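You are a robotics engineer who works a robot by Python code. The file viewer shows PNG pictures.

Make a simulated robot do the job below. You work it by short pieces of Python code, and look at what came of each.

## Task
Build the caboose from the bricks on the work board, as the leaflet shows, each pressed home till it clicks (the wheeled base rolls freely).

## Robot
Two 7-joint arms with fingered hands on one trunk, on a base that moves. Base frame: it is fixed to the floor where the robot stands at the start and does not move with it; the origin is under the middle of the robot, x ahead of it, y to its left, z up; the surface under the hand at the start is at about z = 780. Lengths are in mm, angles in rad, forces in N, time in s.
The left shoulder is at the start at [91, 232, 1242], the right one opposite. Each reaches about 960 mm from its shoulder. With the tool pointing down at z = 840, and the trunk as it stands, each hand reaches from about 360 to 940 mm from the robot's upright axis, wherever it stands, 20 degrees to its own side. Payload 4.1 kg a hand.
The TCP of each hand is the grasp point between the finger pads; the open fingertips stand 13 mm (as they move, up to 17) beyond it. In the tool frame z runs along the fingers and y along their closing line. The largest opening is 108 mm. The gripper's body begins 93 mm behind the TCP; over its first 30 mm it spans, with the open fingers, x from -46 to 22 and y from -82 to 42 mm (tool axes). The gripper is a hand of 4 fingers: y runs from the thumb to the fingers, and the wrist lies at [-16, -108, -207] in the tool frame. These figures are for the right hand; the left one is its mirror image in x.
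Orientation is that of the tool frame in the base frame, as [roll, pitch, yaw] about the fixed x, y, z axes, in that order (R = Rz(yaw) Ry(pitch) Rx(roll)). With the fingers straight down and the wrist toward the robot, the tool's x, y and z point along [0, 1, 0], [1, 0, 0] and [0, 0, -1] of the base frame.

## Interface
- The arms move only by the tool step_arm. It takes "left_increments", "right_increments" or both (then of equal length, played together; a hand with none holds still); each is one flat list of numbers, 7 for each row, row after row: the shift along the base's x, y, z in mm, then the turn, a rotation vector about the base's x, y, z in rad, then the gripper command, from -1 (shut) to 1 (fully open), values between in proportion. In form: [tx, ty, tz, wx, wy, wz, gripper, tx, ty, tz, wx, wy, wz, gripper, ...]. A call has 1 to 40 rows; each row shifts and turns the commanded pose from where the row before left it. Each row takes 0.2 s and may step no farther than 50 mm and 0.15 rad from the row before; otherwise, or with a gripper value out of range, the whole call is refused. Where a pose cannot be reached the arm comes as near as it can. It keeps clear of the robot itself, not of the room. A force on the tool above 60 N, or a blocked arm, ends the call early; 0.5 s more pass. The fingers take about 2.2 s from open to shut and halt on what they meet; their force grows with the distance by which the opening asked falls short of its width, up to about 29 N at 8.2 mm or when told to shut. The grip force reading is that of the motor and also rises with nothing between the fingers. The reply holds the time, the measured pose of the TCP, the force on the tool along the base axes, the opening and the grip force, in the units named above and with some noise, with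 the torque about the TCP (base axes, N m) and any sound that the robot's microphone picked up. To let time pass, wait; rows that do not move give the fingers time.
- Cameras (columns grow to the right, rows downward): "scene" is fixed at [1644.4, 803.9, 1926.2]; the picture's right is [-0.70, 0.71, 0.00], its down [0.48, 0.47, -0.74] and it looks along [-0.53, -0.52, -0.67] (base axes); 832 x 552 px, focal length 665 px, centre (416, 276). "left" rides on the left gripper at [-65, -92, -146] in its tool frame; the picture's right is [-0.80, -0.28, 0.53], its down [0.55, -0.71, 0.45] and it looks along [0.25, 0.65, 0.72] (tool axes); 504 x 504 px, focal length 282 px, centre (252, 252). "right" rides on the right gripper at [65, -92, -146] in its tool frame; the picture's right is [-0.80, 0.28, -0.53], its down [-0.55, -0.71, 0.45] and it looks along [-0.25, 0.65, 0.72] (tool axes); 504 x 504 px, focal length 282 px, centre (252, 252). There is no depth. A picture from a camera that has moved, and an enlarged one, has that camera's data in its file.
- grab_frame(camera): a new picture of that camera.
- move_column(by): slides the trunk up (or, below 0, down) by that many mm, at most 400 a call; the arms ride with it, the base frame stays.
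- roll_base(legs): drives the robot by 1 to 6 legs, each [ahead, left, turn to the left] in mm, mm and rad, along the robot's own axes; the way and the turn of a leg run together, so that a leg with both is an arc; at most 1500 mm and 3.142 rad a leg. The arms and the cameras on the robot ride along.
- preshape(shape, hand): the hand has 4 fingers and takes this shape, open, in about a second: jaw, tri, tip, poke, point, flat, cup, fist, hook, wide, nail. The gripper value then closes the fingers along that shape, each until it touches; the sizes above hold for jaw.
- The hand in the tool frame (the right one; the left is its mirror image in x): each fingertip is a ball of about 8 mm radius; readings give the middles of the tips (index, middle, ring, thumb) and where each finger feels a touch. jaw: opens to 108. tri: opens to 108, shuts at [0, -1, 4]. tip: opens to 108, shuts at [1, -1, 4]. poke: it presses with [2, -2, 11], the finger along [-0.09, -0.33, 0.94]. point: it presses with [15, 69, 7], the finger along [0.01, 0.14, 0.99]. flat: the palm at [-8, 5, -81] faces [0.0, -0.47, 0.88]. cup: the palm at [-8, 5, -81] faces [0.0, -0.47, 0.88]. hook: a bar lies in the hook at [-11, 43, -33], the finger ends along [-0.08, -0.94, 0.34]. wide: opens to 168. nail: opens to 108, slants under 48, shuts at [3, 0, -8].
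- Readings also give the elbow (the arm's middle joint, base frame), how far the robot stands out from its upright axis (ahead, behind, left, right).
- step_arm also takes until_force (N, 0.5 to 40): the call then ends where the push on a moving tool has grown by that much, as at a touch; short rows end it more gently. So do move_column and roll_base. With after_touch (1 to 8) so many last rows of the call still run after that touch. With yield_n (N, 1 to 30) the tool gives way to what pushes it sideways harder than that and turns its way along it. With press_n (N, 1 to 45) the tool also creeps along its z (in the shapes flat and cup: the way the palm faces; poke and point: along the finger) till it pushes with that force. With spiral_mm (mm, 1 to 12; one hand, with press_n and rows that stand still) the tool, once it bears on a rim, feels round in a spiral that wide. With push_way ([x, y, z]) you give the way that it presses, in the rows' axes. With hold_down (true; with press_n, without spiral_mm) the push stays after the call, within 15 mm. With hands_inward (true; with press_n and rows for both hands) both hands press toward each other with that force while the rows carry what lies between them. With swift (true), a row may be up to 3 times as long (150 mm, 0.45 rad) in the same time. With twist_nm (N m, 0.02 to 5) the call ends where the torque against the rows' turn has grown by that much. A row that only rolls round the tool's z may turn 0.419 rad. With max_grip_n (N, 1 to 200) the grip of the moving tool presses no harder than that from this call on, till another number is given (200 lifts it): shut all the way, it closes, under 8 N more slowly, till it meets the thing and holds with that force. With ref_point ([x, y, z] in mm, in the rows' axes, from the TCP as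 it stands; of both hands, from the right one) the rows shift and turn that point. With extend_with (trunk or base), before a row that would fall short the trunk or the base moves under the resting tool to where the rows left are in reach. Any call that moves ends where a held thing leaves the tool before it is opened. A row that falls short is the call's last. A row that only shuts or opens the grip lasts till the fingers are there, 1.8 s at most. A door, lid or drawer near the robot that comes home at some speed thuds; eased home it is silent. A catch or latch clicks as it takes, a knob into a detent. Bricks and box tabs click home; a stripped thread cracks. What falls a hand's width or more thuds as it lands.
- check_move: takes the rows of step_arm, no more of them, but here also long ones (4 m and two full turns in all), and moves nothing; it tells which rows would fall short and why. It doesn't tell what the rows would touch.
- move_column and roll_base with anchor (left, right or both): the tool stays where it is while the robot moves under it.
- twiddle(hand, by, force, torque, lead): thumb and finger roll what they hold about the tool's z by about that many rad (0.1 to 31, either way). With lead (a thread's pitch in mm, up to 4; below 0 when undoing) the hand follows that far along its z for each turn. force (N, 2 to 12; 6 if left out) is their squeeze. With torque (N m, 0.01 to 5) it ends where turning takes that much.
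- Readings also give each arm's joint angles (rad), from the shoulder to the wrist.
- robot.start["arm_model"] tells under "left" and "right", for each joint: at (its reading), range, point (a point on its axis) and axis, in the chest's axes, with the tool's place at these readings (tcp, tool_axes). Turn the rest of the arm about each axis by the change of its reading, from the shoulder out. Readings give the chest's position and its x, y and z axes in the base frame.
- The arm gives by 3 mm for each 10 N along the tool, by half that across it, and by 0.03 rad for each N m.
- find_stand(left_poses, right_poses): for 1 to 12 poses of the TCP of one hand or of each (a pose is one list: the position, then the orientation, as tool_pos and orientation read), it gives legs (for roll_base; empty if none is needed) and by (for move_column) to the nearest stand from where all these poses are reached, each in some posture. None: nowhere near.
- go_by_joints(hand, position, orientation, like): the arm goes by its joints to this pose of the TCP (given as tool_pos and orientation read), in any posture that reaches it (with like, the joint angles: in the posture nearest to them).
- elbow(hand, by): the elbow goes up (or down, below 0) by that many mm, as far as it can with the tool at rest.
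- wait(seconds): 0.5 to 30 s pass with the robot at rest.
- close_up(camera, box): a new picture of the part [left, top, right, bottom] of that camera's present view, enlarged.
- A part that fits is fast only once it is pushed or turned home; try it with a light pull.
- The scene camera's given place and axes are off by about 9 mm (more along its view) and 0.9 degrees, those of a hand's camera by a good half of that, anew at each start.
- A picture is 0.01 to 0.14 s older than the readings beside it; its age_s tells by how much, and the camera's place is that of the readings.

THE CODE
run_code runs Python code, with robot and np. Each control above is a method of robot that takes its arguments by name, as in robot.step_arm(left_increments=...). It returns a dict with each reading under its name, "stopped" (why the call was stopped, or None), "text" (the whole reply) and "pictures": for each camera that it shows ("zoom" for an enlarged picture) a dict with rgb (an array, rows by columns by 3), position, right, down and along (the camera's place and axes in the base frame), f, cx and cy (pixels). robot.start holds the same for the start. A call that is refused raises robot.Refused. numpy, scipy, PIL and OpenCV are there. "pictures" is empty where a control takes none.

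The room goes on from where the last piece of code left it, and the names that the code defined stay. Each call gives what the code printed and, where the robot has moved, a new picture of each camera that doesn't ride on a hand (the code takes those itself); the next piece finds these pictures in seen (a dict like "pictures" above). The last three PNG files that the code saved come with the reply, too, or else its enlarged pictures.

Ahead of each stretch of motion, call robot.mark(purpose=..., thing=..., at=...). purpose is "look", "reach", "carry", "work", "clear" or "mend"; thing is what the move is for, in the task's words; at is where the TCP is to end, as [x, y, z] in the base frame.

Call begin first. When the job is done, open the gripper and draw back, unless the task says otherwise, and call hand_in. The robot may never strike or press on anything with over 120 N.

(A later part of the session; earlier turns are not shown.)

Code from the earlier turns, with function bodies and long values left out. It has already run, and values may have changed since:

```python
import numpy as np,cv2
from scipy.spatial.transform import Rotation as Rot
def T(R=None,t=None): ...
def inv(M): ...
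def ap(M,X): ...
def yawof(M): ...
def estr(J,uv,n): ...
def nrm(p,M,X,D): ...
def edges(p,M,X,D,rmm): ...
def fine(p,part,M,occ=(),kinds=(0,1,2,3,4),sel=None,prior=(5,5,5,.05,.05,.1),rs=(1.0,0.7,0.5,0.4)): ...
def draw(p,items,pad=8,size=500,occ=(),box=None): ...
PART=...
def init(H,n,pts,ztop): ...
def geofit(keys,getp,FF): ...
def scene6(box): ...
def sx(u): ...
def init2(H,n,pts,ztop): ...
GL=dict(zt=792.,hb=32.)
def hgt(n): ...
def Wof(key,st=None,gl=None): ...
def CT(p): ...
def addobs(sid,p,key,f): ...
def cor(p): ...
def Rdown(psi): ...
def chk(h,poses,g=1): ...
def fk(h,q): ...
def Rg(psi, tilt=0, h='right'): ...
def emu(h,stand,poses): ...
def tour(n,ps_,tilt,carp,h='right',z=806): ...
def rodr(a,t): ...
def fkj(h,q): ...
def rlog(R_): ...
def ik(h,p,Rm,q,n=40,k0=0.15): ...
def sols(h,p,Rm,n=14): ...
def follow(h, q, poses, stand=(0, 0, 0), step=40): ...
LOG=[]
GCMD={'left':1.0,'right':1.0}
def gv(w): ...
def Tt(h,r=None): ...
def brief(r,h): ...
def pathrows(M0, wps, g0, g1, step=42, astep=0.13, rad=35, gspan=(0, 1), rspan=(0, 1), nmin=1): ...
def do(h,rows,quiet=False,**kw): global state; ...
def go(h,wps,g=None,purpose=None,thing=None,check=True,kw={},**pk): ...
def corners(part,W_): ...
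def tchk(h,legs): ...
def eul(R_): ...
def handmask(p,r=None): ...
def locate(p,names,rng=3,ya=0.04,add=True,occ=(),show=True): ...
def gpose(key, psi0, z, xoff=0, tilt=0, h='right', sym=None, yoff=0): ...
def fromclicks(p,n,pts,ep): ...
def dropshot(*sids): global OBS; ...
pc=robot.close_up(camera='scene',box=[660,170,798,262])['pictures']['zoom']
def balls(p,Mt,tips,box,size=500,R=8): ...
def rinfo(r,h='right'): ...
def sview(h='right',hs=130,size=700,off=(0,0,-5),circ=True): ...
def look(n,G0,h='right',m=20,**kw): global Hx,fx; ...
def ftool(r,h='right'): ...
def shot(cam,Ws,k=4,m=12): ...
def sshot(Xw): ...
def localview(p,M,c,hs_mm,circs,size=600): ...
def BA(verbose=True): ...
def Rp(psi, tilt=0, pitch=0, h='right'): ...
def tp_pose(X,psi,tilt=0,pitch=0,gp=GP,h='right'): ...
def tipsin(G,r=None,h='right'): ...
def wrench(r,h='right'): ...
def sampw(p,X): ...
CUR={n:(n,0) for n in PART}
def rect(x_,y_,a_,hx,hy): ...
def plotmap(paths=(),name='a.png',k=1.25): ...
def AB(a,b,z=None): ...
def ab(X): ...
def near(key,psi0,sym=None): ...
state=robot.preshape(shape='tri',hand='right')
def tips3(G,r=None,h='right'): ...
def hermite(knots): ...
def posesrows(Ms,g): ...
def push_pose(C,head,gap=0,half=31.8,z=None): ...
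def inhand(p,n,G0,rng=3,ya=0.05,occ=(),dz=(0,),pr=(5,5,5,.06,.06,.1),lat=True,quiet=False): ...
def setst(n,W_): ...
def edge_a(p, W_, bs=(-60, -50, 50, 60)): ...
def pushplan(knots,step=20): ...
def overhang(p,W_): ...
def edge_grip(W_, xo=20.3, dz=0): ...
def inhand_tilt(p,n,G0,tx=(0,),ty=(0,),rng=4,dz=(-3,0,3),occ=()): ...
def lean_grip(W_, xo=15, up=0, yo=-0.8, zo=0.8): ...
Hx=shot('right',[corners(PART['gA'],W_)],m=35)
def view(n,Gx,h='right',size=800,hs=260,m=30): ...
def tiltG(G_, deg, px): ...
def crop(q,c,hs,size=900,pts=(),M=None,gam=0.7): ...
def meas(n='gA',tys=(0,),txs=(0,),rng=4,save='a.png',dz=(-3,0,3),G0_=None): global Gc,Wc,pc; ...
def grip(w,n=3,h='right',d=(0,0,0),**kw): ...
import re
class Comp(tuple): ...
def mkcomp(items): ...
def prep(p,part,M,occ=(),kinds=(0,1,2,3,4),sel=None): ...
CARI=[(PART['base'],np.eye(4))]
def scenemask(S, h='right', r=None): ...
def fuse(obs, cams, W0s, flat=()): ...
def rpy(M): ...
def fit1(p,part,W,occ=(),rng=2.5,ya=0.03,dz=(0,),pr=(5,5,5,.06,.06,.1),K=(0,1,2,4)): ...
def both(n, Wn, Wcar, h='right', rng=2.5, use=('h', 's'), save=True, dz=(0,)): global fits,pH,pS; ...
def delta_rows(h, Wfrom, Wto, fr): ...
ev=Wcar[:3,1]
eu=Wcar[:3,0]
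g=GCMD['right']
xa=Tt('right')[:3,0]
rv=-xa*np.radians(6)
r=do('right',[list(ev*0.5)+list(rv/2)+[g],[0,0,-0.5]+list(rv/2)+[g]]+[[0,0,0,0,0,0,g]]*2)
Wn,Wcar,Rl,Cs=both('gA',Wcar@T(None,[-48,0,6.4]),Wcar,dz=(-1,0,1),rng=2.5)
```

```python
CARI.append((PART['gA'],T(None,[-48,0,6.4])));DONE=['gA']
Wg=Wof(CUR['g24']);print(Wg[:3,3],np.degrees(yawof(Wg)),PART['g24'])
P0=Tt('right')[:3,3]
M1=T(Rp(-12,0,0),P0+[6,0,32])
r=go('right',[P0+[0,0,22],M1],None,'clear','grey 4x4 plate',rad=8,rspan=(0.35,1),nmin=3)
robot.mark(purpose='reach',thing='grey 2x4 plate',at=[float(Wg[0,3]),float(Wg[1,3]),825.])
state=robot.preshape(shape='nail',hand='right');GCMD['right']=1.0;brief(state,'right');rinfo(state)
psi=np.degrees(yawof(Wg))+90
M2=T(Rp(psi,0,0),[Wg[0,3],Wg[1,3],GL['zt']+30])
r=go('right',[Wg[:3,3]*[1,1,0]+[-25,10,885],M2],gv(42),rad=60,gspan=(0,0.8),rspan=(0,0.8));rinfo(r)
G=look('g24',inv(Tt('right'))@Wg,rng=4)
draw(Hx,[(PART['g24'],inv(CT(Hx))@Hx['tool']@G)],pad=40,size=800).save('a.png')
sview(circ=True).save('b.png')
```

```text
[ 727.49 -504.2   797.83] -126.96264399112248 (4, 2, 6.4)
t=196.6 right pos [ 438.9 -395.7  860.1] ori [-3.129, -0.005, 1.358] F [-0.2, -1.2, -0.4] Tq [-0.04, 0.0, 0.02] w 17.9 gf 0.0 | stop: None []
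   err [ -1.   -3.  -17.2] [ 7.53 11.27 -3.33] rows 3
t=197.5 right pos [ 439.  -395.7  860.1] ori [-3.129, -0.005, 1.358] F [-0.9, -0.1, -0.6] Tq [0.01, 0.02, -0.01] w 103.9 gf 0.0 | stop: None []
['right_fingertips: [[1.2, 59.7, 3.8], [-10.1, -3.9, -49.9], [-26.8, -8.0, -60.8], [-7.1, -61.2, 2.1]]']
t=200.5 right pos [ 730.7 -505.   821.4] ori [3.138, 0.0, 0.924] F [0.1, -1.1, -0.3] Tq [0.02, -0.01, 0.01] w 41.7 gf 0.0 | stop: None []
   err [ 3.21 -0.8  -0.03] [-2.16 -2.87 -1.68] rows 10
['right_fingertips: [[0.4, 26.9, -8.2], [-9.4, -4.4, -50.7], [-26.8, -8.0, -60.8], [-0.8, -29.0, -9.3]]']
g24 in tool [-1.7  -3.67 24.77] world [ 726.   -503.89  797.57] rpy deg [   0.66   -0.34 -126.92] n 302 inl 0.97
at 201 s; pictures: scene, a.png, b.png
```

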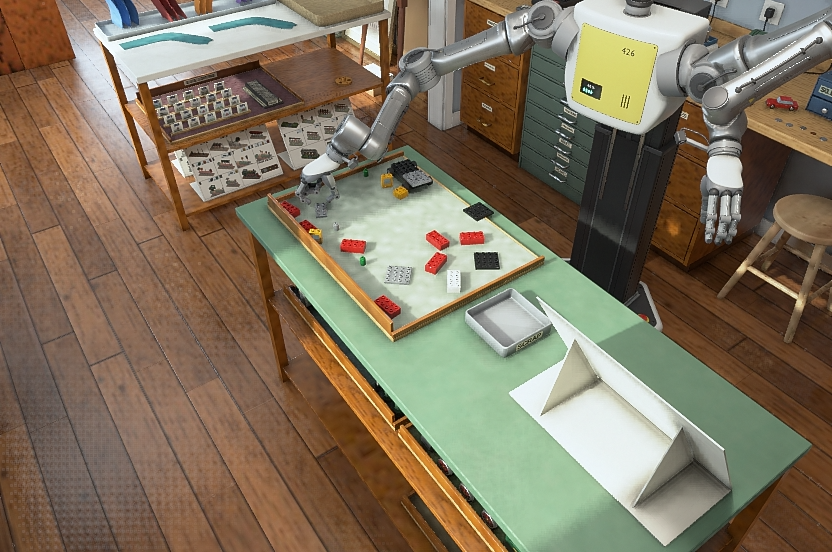

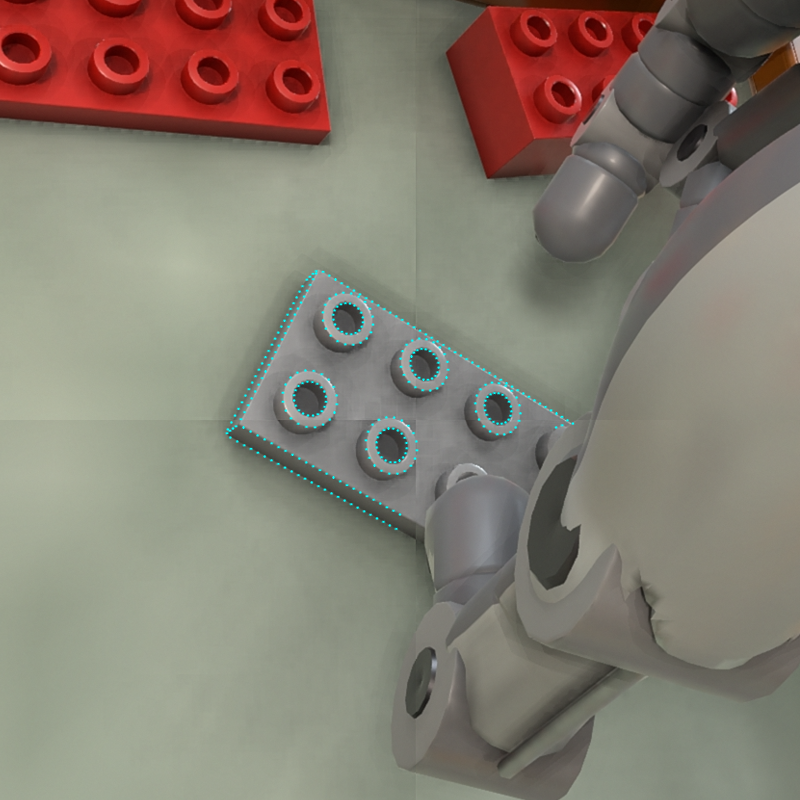

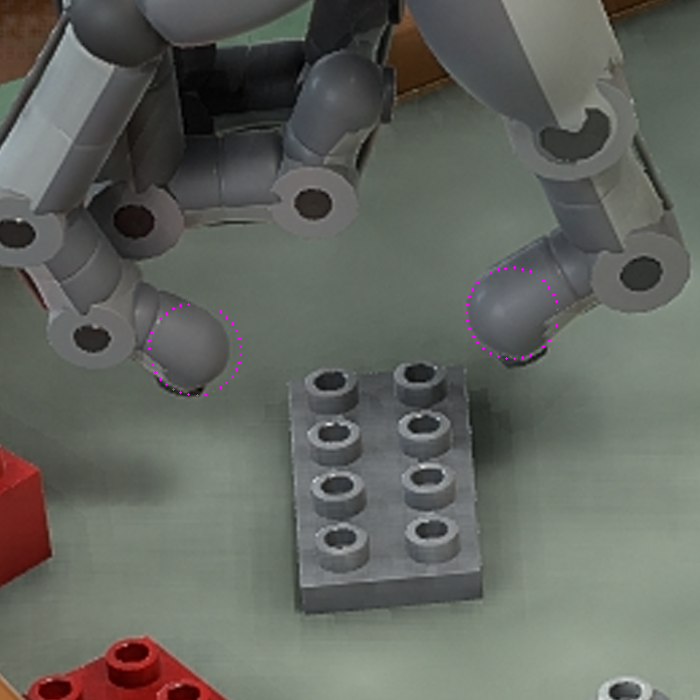

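```python
Wg=Hx['tool']@G;psi=np.degrees(yawof(Wg))+90
R_=Rp(psi,0,0);X=Wg[:3,3]-R_@[0,-1.5,0];X[2]=GL['zt']+5.5
r=go('right',[Tt('right')[:3,3]*[0,0,1]+X*[1,1,0]-[0,0,10],T(R_,X)],gv(42),'reach','grey 2x4 plate',rad=6,nmin=3)
r=do('right',[[0,0,0,0,0,0,gv(42)]]*3,press_n=3);rinfo(r);wrench(r)
G=look('g24',inv(Tt('right'))@Wg,rng=3)
print(tipsin(G))
draw(Hx,[(PART['g24'],inv(CT(Hx))@Hx['tool']@G)],pad=30,size=700).save('a.png')
sview(circ=False,hs=100).save('b.png')
```

```text
t=201.6 right pos [ 724.4 -503.6  797.7] ori [3.136, 0.002, 0.924] F [-0.7, 0.7, 0.4] Tq [0.02, -0.02, -0.01] w 41.7 gf 0.1 | stop: None []
   err [-2.8   1.19  0.77] [-4.96 -3.26 -2.33] rows 3
t=202.4 right pos [ 725.1 -504.1  794.2] ori [3.136, 0.0, 0.924] F [0.0, -0.7, 0.0] Tq [-0.02, 0.02, 0.02] w 41.7 gf 0.0 | stop: None []
['right_mean force: [-0.11, 0.12, 0.02]', 'right_fingertips: [[0.4, 26.9, -8.2], [-9.4, -4.4, -50.7], [-26.8, -8.0, -60.8], [-0.8, -29.0, -9.3]]']
   Fz 0.02 bearing point along y -8.0 along x -56.0
g24 in tool [ 0.74  1.72 -3.55] world [ 726.13 -504.75  797.28] rpy deg [   0.33   -0.17 -127.1 ] n 312 inl 0.98
[[  0.43  22.78   4.62]
 [  1.45 -33.12   5.78]]
at 202 s; pictures: scene, a.png, b.png
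```

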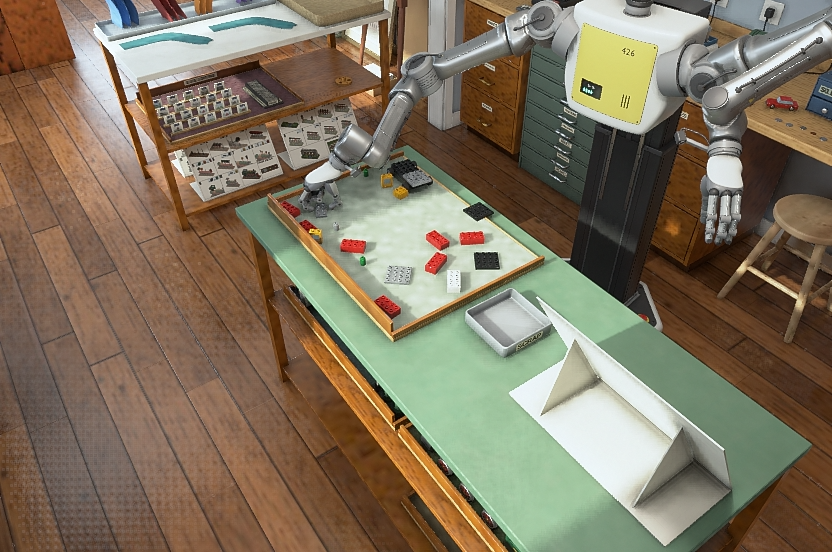

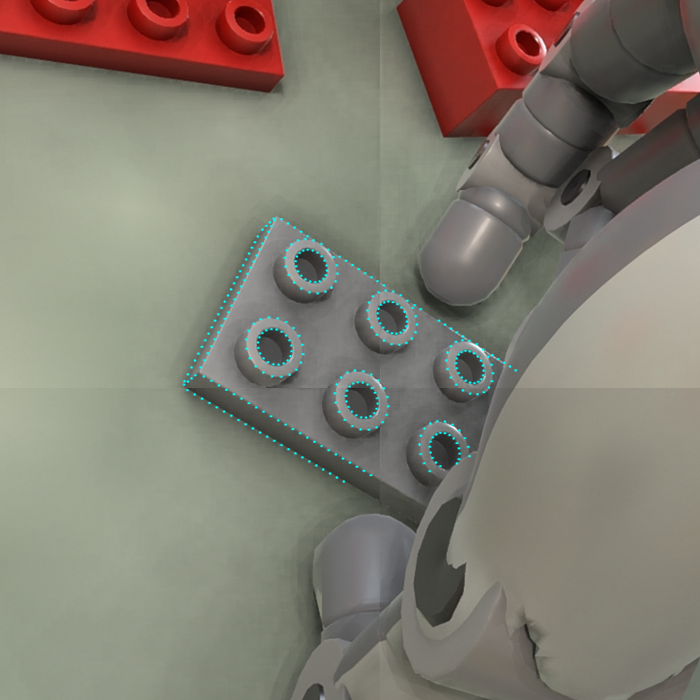

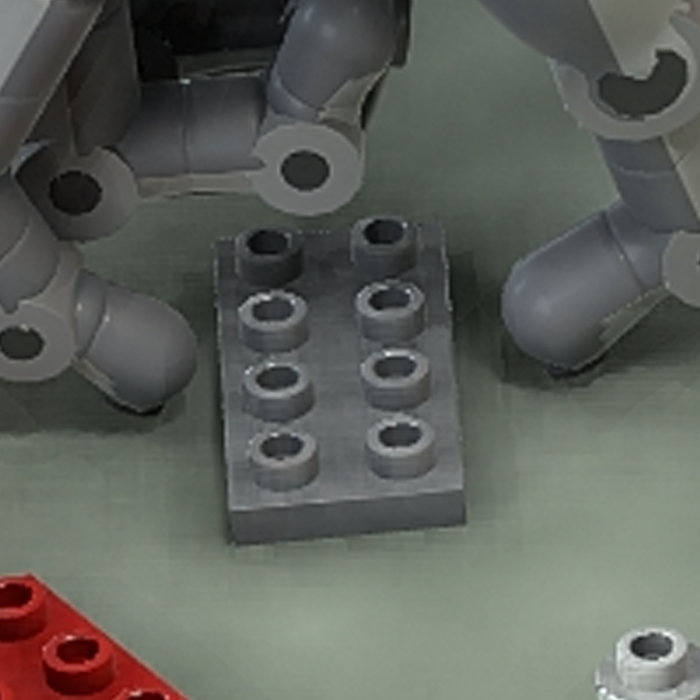

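```python
ty=Tt('right')[:3,1]
robot.mark(purpose='reach',thing='grey 2x4 plate',at=[float(v) for v in Tt('right')[:3,3]])
r=do('right',[list(ty*1.5)+[0,0,0,gv(42)],[0,0,0,0,0,0,gv(42)],[0,0,0,0,0,0,-1]],press_n=3,max_grip_n=5);rinfo(r);wrench(r)
G=look('g24',inv(Tt('right'))@Wg,rng=3)
print(tipsin(G))
draw(Hx,[(PART['g24'],inv(CT(Hx))@Hx['tool']@G)],pad=30,size=700).save('a.png')
sview(circ=False,hs=100).save('b.png')
```

```text
t=203.7 right pos [ 725.9 -505.9  793.5] ori [3.135, 0.001, 0.918] F [0.3, -1.8, 6.7] Tq [-0.01, -0.1, -0.06] w 26.9 gf 0.1 | stop: None []
['right_mean force: [-0.17, -0.67, 3.18]', 'right_fingertips: [[1.7, 21.5, -7.8], [-8.9, -3.9, -51.8], [-26.8, -8.0, -60.8], [-0.9, -20.0, -9.3]]']
   Fz 3.18 bearing point along y 13.0 along x 8.0
g24 in tool [ 1.34 -0.28 -5.29] world [ 725.9  -503.37  798.57] rpy deg [   0.45   -0.07 -126.55] n 257 inl 0.96
[[ -0.07  19.39   2.49]
 [  1.92 -22.15   4.03]]
at 204 s; pictures: scene, a.png, b.png
```

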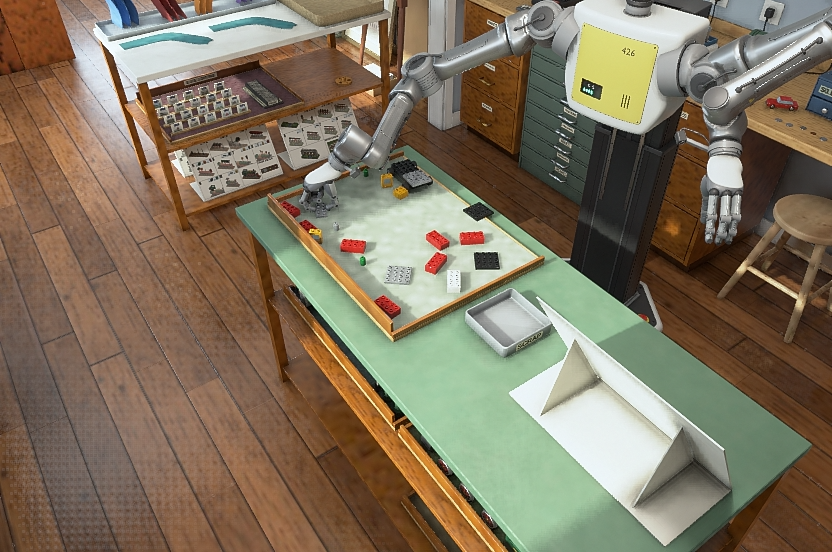

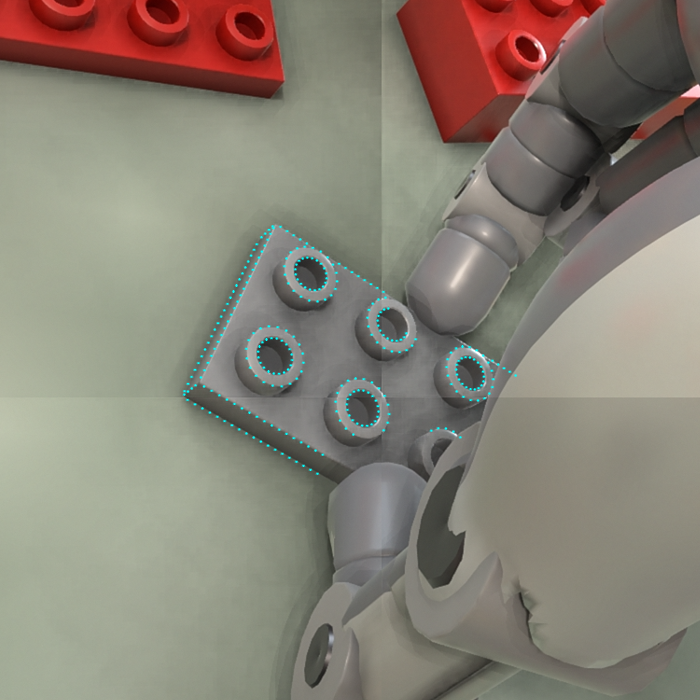

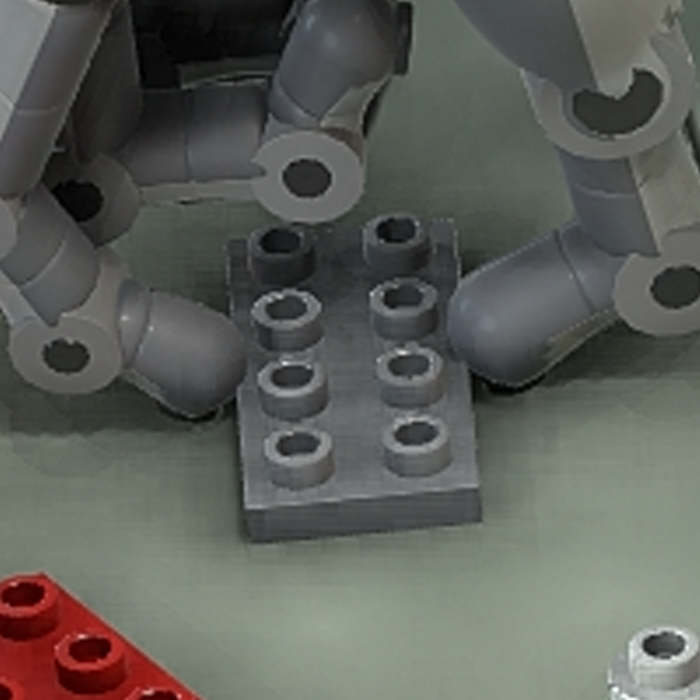

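```python
r=do('right',[[0,0,0,0,0,0,-1]]*2,press_n=3,max_grip_n=5);rinfo(r);wrench(r)
G=look('g24',inv(Tt('right'))@Wg,rng=3)
print(tipsin(G))
draw(Hx,[(PART['g24'],inv(CT(Hx))@Hx['tool']@G)],pad=30,size=700).save('a.png')
sview(circ=False,hs=100).save('b.png')
```

```text
t=204.6 right pos [ 726.5 -505.7  794.3] ori [3.136, 0.0, 0.922] F [0.9, 0.2, 4.4] Tq [0.12, -0.01, 0.0] w 19.3 gf 5.1 | stop: None []
['right_mean force: [0.1, -1.02, 5.05]', 'right_fingertips: [[2.0, 16.1, -8.0], [-8.7, -3.9, -56.7], [-26.9, -6.7, -65.2], [0.9, -15.3, -9.6]]', 'right_touch: [[-1.8, 12.8, -2.1], -, -, [2.6, -15.3, -5.1]]']
   Fz 5.05 bearing point along y -15.0 along x 23.0
g24 in tool [ 0.53 -2.76 -3.38] world [ 725.37 -504.05  797.01] rpy deg [   0.51   -0.13 -127.39] n 210 inl 0.93
[[ -1.51  16.47   4.58]
 [ -0.3  -14.92   6.26]]
at 205 s; pictures: scene, a.png, b.png
```

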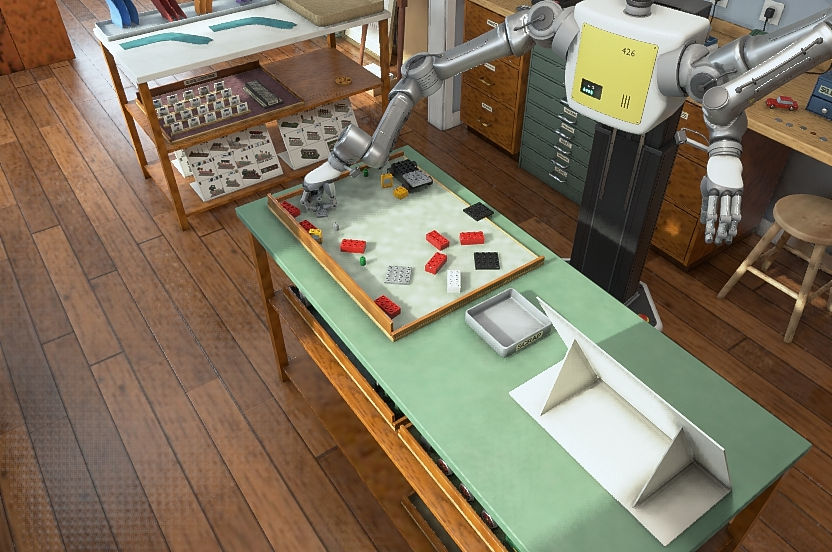

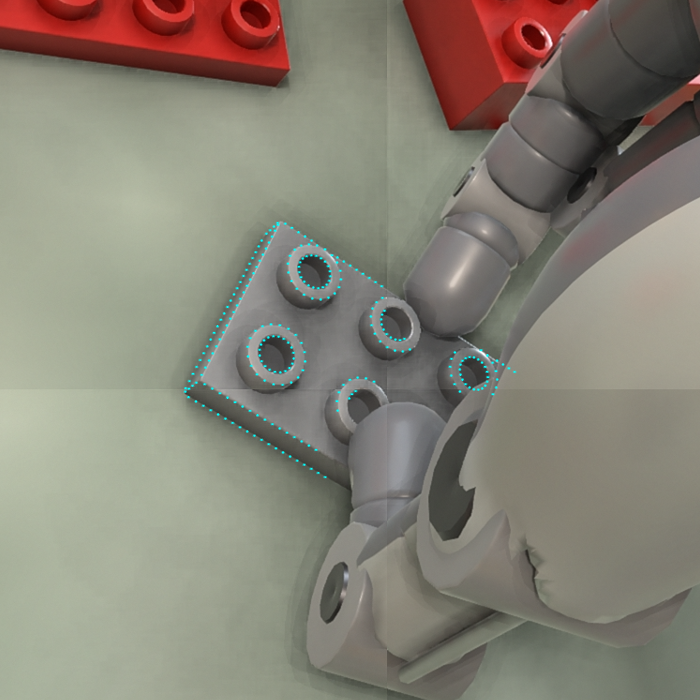

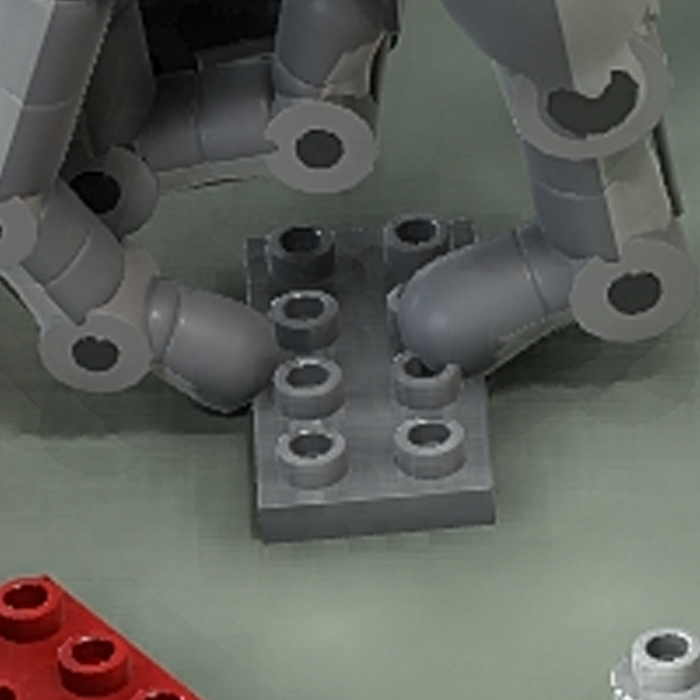

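```python
robot.mark(purpose='carry',thing='grey 2x4 plate',at=[726,-505,818])
r=do('right',[[0,0,8,0,0,0,-1]]*3);rinfo(r)
Gc=G.copy()
def meas(n,tys=(0,),txs=(0,),rng=3,save='a.png',dz=(-2,0,2),G0_=None,px=0):
    global Gc,pc,Wc
    G0_=Gc if G0_ is None else G0_
    pc=shot('right',[corners(PART[n],Tt('right')@G0_)],m=25);handmask(pc)
    best=None
    for d in tys:
        try:
            Gx,f=inhand_tilt(pc,n,T(Rot.from_rotvec([0,np.radians(d),0]).as_matrix())@G0_,tx=txs,rng=rng,dz=dz)
            if best is None or f['inl']>best[1]['inl']:best=(Gx,f)
        except Exception as e: print('fit failed',e)
    Gc=best[0];Wc=pc['tool']@Gc
    print('tips in part',np.round(ap(inv(Gc),np.array([t for t in state['right_fingertips'] if t[2]>-30])),1).tolist())
    if save:draw(pc,[(PART[n],inv(CT(pc))@Wc)],pad=30,size=700).save(save)
    return Gc
meas('g24',txs=(-10,0,10))
sview(circ=False,hs=100).save('b.png')
```

```text
t=205.9 right pos [ 725.1 -505.2  813.5] ori [3.138, 0.0, 0.922] F [-0.3, 0.6, 0.1] Tq [-0.01, 0.02, -0.01] w 0.8 gf 4.3 | stop: stopped in row 3 (right hand): the held thing left the tool; the commanded pose is now the measured one ['stopped in row 3 (right hand): the held thing left the tool; the commanded pose is now the measured one']
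['right_fingertips: [[2.6, 9.7, -7.0], [-9.1, -4.0, -50.3], [-27.4, -8.0, -60.2], [2.0, -8.0, -7.6]]', 'right_touch: [[-1.0, 6.6, -1.3], -, -, [0.3, -5.9, -1.9]]']
g24 in tool [ 1.31 -1.28  3.23] world [ 725.89 -502.49  811.34] rpy deg [ -13.41   -9.99 -126.11] n 178 inl 0.97
tips in part [[0.7, 8.2, 12.6], [1.1, -9.1, 8.9]]
at 206 s; pictures: scene, a.png, b.png
```

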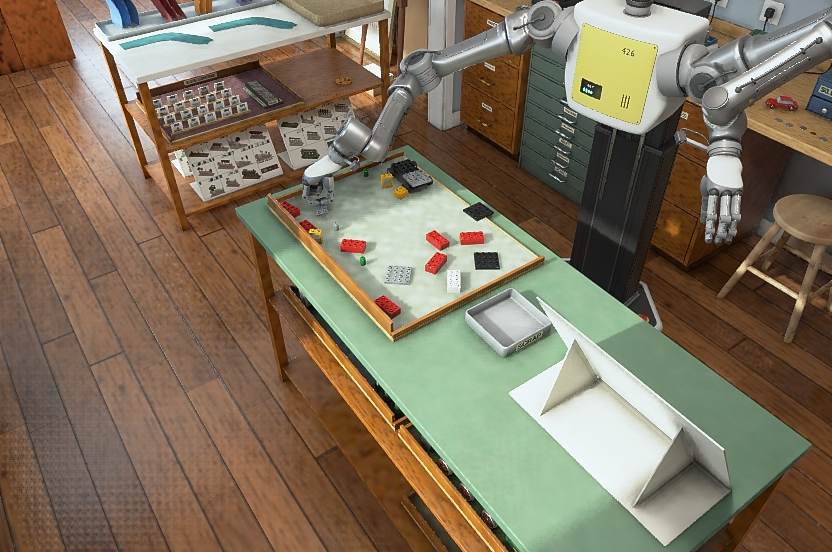

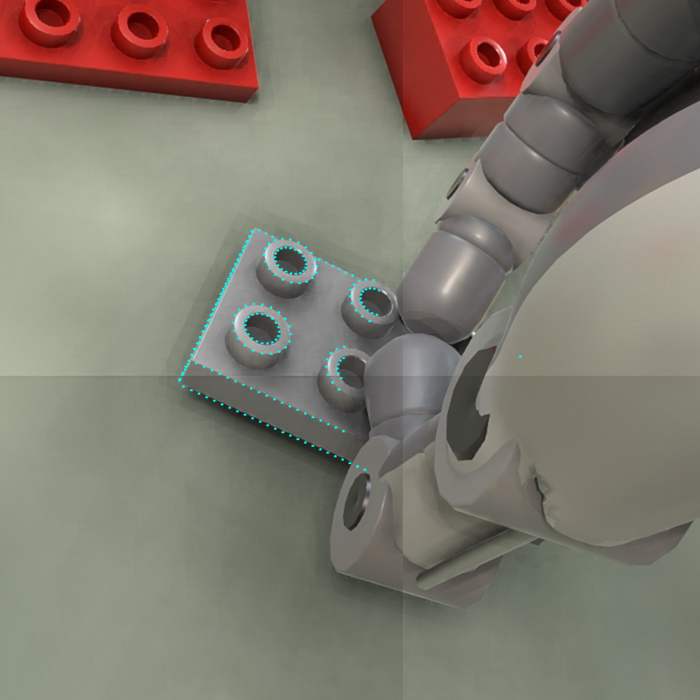

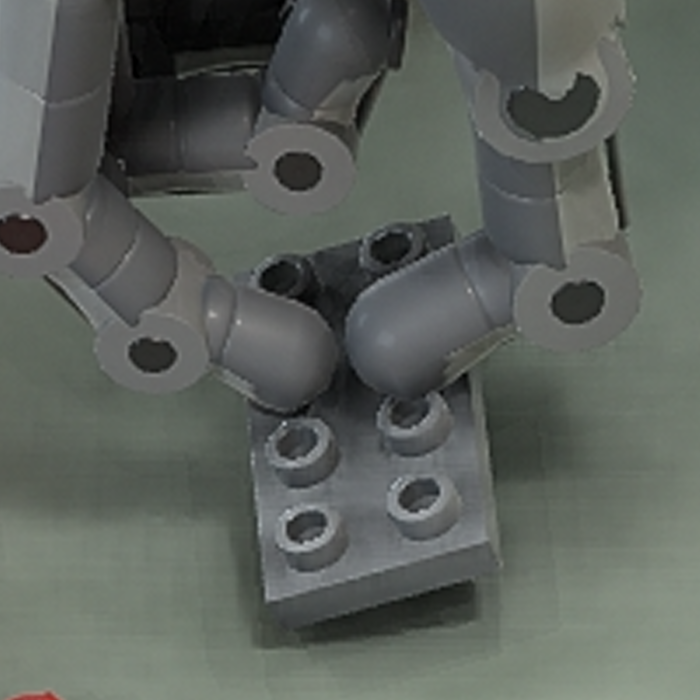

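```python
robot.mark(purpose='mend',thing='grey 2x4 plate',at=[726,-505,799])
r=do('right',[[0,0,-5,0,0,0,-1]]+[[0,0,-3.5,0,0,0,-1]]*4,until_force=3);rinfo(r)
meas('g24',G0_=inv(Tt('right'))@Wg,rng=5)
sview(circ=False,hs=100).save('b.png')
```

```text
t=207.4 right pos [ 725.8 -504.9  800. ] ori [3.135, 0.0, 0.923] F [0.2, 0.1, 6.0] Tq [0.01, 0.1, 0.0] w 0.2 gf 5.3 | stop: None []
['right_fingertips: [[4.1, 6.2, -8.7], [-9.1, -1.6, -61.1], [-27.0, -4.4, -68.7], [3.0, -6.1, -9.9]]']
g24 in tool [ 3.51 -2.06  2.87] world [ 726.85 -499.9   797.17] rpy deg [   0.91    0.12 -126.67] n 198 inl 0.94
tips in part [[-0.5, 8.4, 11.5], [0.5, -3.9, 12.8]]
at 207 s; pictures: scene, a.png, b.png
```

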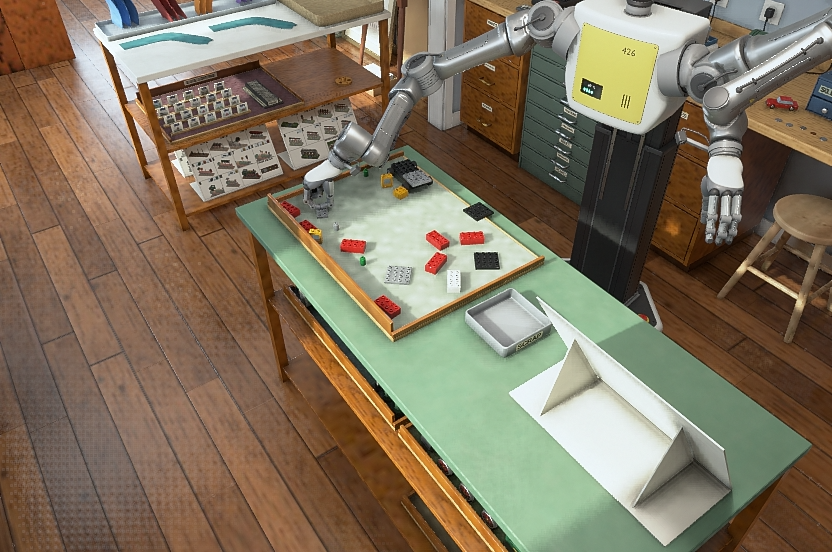

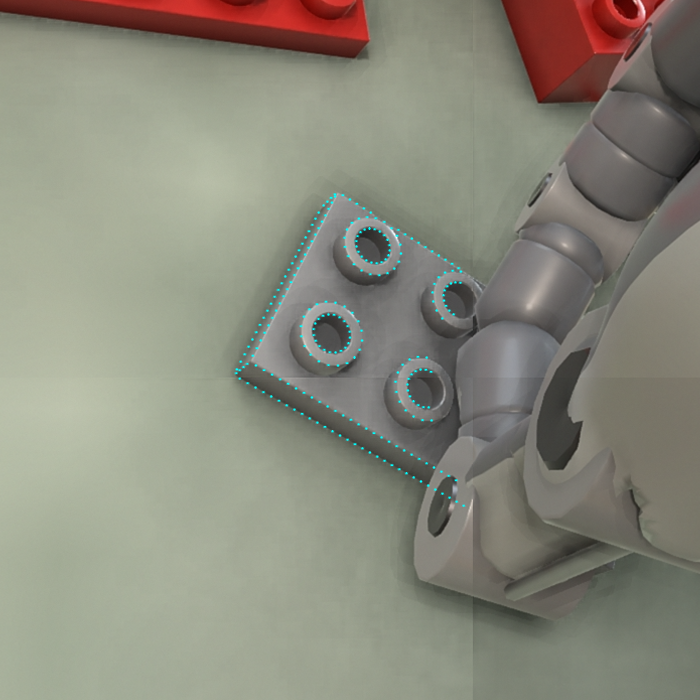

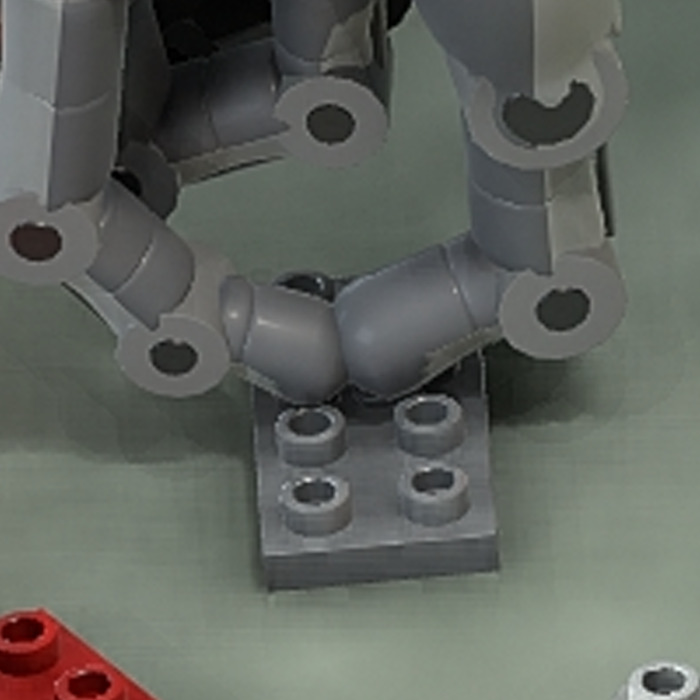

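```python
Wg=Wc.copy();psi=np.degrees(yawof(Wg))+90
R_=Rp(psi,0,-1.0);X=Wg[:3,3]-R_@[1.5,-0.3,0];X[2]=Wg[2,3]-1.7+0.4
P0=Tt('right')[:3,3];print(P0,X)
robot.mark(purpose='mend',thing='grey 2x4 plate',at=[float(v) for v in X])
rv=Rot.from_matrix(R_@Tt('right')[:3,:3].T).as_rotvec()
r=do('right',[[0,0,5.5,0,0,0,gv(2)],[0,0,0,0,0,0,gv(33)]],max_grip_n=200)
r=go('right',[T(R_,X)],gv(33),nmin=2);rinfo(r)
meas('g24',G0_=inv(Tt('right'))@Wg,rng=3)
sview(circ=False,hs=100).save('b.png')
```

```text
[ 725.8 -504.9  800. ] [ 726.2  -501.29  795.87]
t=208.6 right pos [ 725.4 -504.9  799.8] ori [3.139, -0.001, 0.922] F [0.6, 0.1, 0.6] Tq [0.02, -0.01, 0.02] w 33.9 gf 0.1 | stop: None []
t=209.5 right pos [ 725.4 -501.1  796.7] ori [3.126, 0.004, 0.933] F [0.3, 0.3, 0.6] Tq [-0.05, 0.04, 0.01] w 33.5 gf 0.0 | stop: None []
   err [-0.8   0.19  0.83] [-2.1   3.88  2.27] rows 2
['right_fingertips: [[1.1, 23.6, -8.1], [-10.4, -3.9, -51.0], [-26.5, -6.0, -59.8], [-0.8, -24.8, -8.7]]']
g24 in tool [-0.35  1.67 -0.4 ] world [ 725.55 -502.74  798.1 ] rpy deg [   0.31   -0.2  -123.31] n 293 inl 0.95
tips in part [[-0.1, 21.9, 7.9], [-1.1, -26.5, 8.0]]
at 209 s; pictures: scene, a.png, b.png
```

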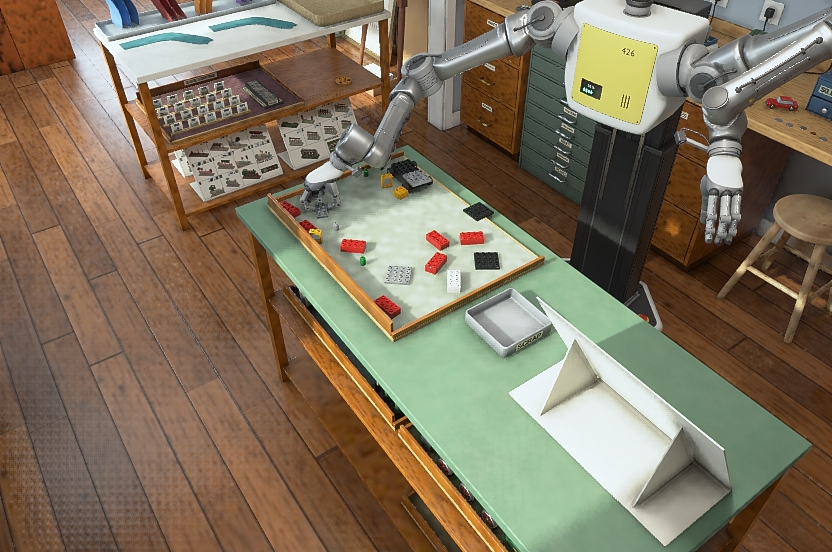

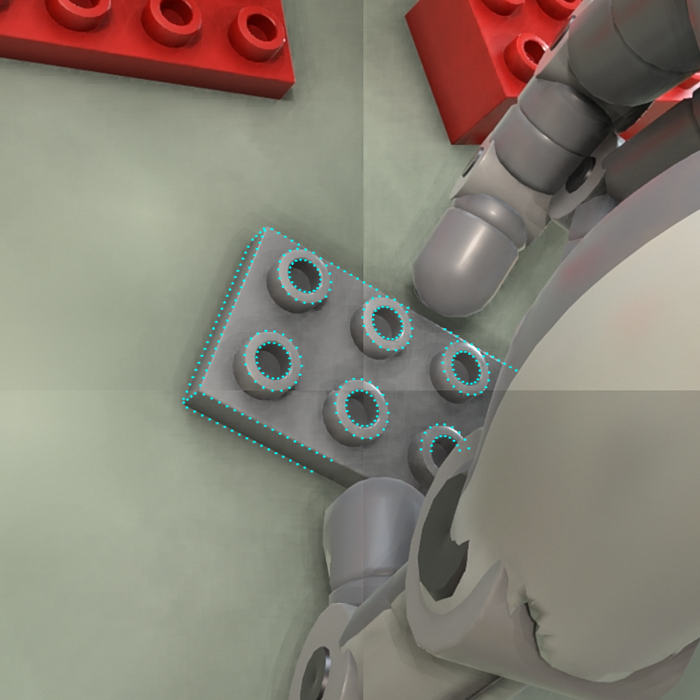

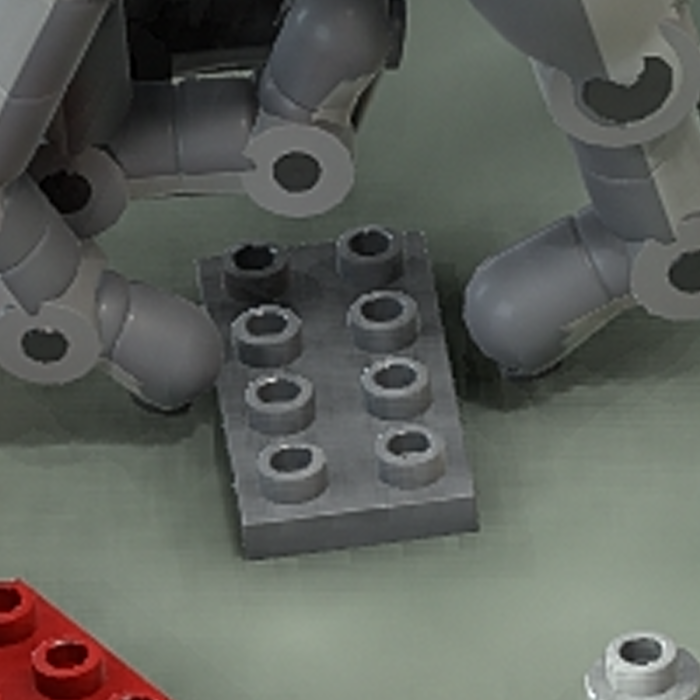

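```python
Wg=Wc.copy();M=Tt('right')
d=M[:3,:3]@[-1.7,1.7,0]+[0,0,-1.8]
robot.mark(purpose='reach',thing='grey 2x4 plate',at=[float(v) for v in M[:3,3]+d])
r=do('right',[list(d)+[0,0,np.radians(3),gv(33)],[0,0,0,0,0,0,gv(20.5)]],max_grip_n=2.5);rinfo(r)
meas('g24',G0_=inv(Tt('right'))@Wg,rng=3)
sview(circ=False,hs=100).save('b.png')
```

```text
t=210.8 right pos [ 725.3 -503.4  795.5] ori [3.117, 0.003, 0.983] F [-0.2, -0.5, 0.8] Tq [-0.03, -0.03, 0.0] w 20.6 gf 2.2 | stop: None []
['right_fingertips: [[1.9, 16.8, -7.9], [-9.4, -4.3, -55.5], [-26.5, -7.0, -64.8], [1.0, -17.3, -9.9]]']
g24 in tool [ 1.97 -2.5  -1.83] world [ 724.96 -500.54  797.64] rpy deg [   0.39   -0.23 -123.95] n 236 inl 0.96
tips in part [[0.0, 19.2, 6.4], [1.0, -14.9, 7.8]]
at 211 s; pictures: scene, a.png, b.png
```

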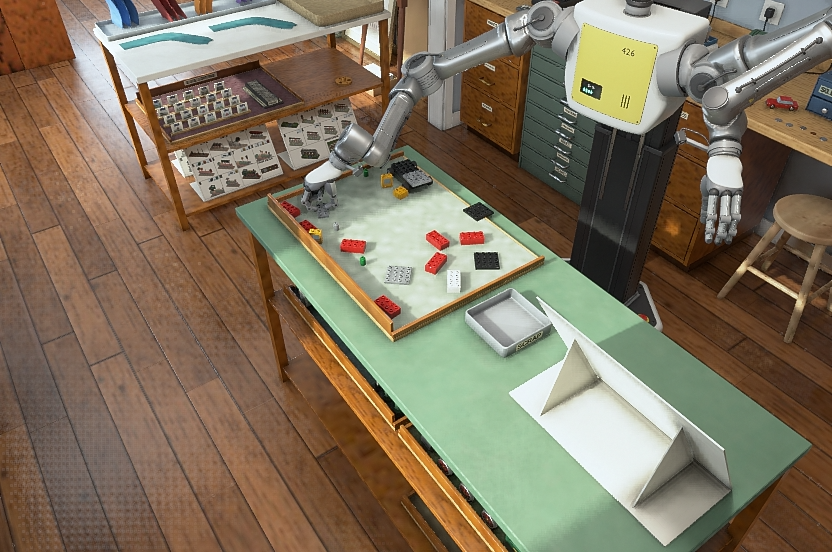

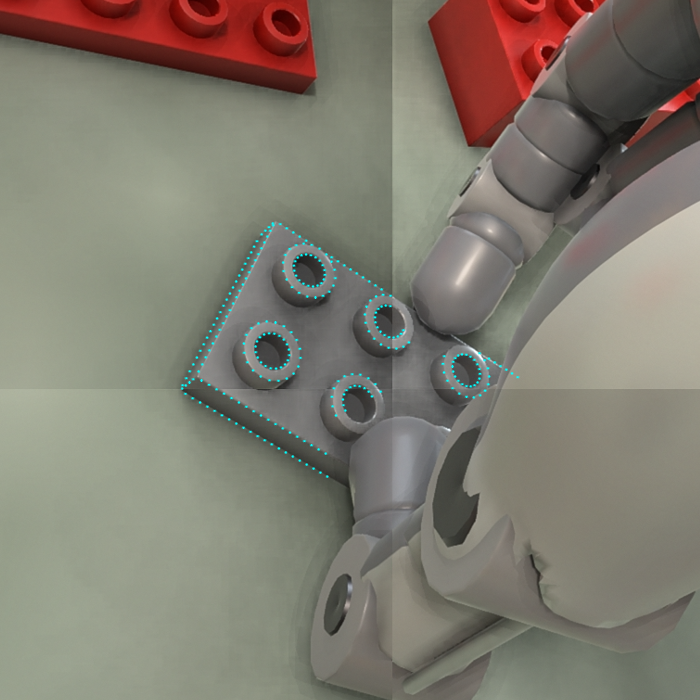

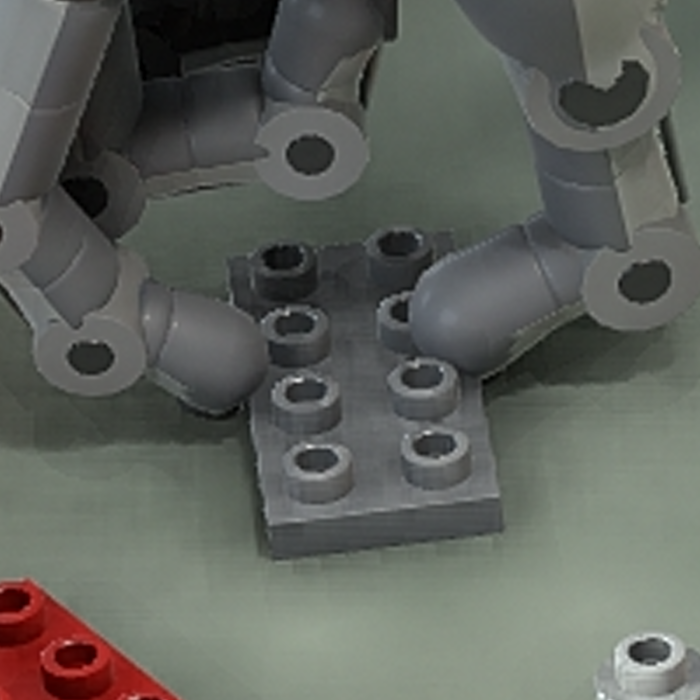

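```python
g=GCMD['right']
robot.mark(purpose='carry',thing='grey 2x4 plate',at=[725,-503,816])
r=do('right',[[0,0,4,0,0,0,g],[0,0,8,0,0,0,g],[0,0,8,0,0,0,g]]);rinfo(r)
meas('g24',txs=(-8,0,8),dz=(-2,0,2,5))
sview(circ=False,hs=100).save('b.png')
```

```text
t=211.9 right pos [ 726.7 -503.5  806.1] ori [3.117, 0.005, 0.982] F [-0.9, -0.4, 0.3] Tq [0.0, -0.02, 0.0] w 20.3 gf 0.0 | stop: stopped in row 3 (right hand): the held thing left the tool; the commanded pose is now the measured one ['stopped in row 3 (right hand): the held thing left the tool; the commanded pose is now the measured one']
['right_fingertips: [[1.9, 17.7, -8.3], [-9.3, -3.4, -51.4], [-27.5, -8.4, -60.0], [-0.1, -19.3, -8.6]]']
g24 in tool [ 0.33 -2.08  8.05] world [ 724.75 -504.09  797.66] rpy deg [   0.63   -0.16 -121.98] n 270 inl 0.95
tips in part [[-1.0, 19.6, 16.6], [-0.1, -17.4, 16.4]]
at 212 s; pictures: scene, a.png, b.png
```

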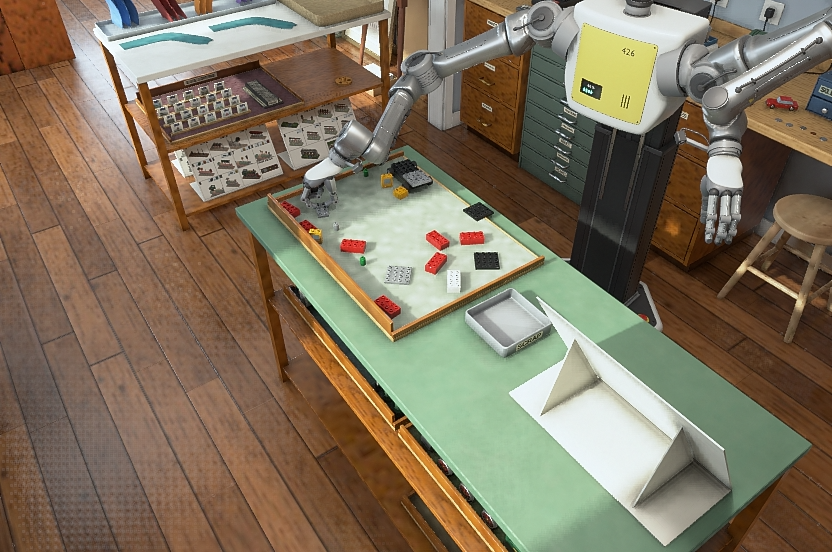

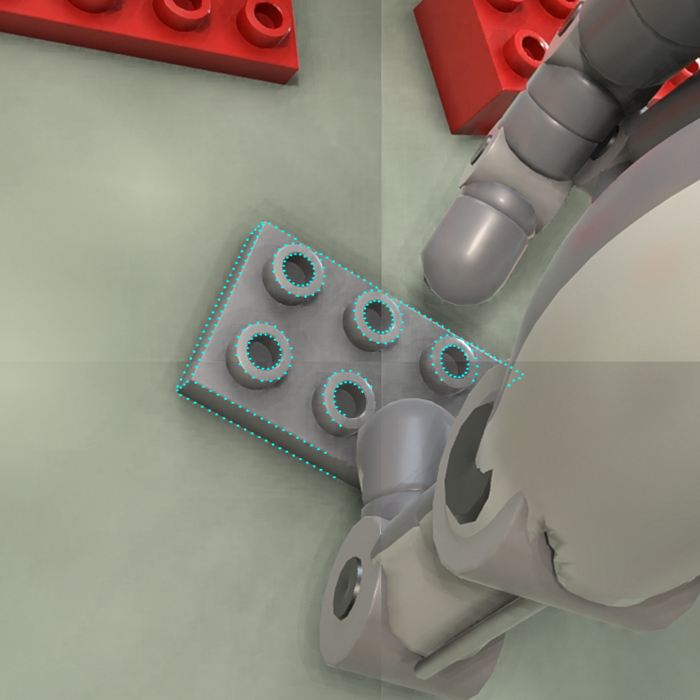

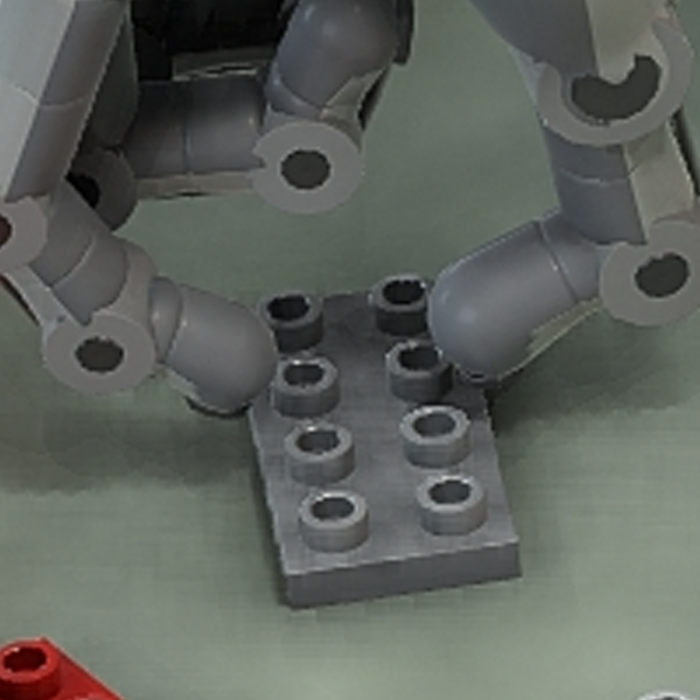

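```python
Wg=Wc.copy();setst('g24',Wg);psi=np.degrees(yawof(Wg))+90
P0=Tt('right')[:3,3]
R_=Rp(psi,0,0);X=Wg[:3,3]-R_@[8.5,11.0,0];X[2]=Wg[2,3]+13.8
r=go('right',[T(R_,[X[0],X[1],840])],None,'mend','grey 2x4 plate',nmin=2,kw=dict(max_grip_n=200))
state=robot.preshape(shape='tri',hand='right');GCMD['right']=1.0;brief(state,'right')
robot.mark(purpose='reach',thing='grey 2x4 plate',at=[float(v) for v in X])
r=do('right',[[0,0,0,0,0,0,gv(60)],[0,0,-8,0,0,0,gv(40)],[0,0,-8,0,0,0,gv(20)],[0,0,-5,0,0,0,gv(10)],[0,0,0,0,0,0,gv(10)]]);rinfo(r)
meas('g24',G0_=inv(Tt('right'))@Wg,rng=3)
sview(circ=False,hs=100).save('b.png')
```

```text
t=212.8 right pos [ 708.9 -506.   840.1] ori [3.139, 0.003, 1.015] F [0.2, -0.3, 0.0] Tq [-0.01, -0.02, 0.0] w 20.5 gf 0.1 | stop: None []
   err [-2.02 -0.53  0.1 ] [-3.92 -0.61  2.44] rows 2
t=213.7 right pos [ 709.1 -506.1  840. ] ori [3.141, 0.003, 1.015] F [-0.9, 0.2, -0.3] Tq [0.02, -0.01, 0.03] w 101.5 gf 0.0 | stop: None []
t=216.1 right pos [ 709.  -505.7  819. ] ori [3.141, 0.003, 1.012] F [1.2, -1.0, -0.6] Tq [0.01, 0.04, -0.02] w 12.6 gf 0.1 | stop: None []
['right_fingertips: [[8.6, 13.2, 5.4], [-8.8, 12.9, 4.0], [-27.6, -8.5, -58.9], [-0.3, -15.8, 3.4]]']
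g24 in tool [10.6  10.29 21.59] world [ 724.27 -502.35  799.14] rpy deg [   0.37   -0.05 -122.01] n 251 inl 0.97
tips in part [[2.0, 3.0, 16.2], [19.4, 2.7, 17.6], [10.9, -26.0, 18.3]]
at 216 s; pictures: scene, a.png, b.png
```

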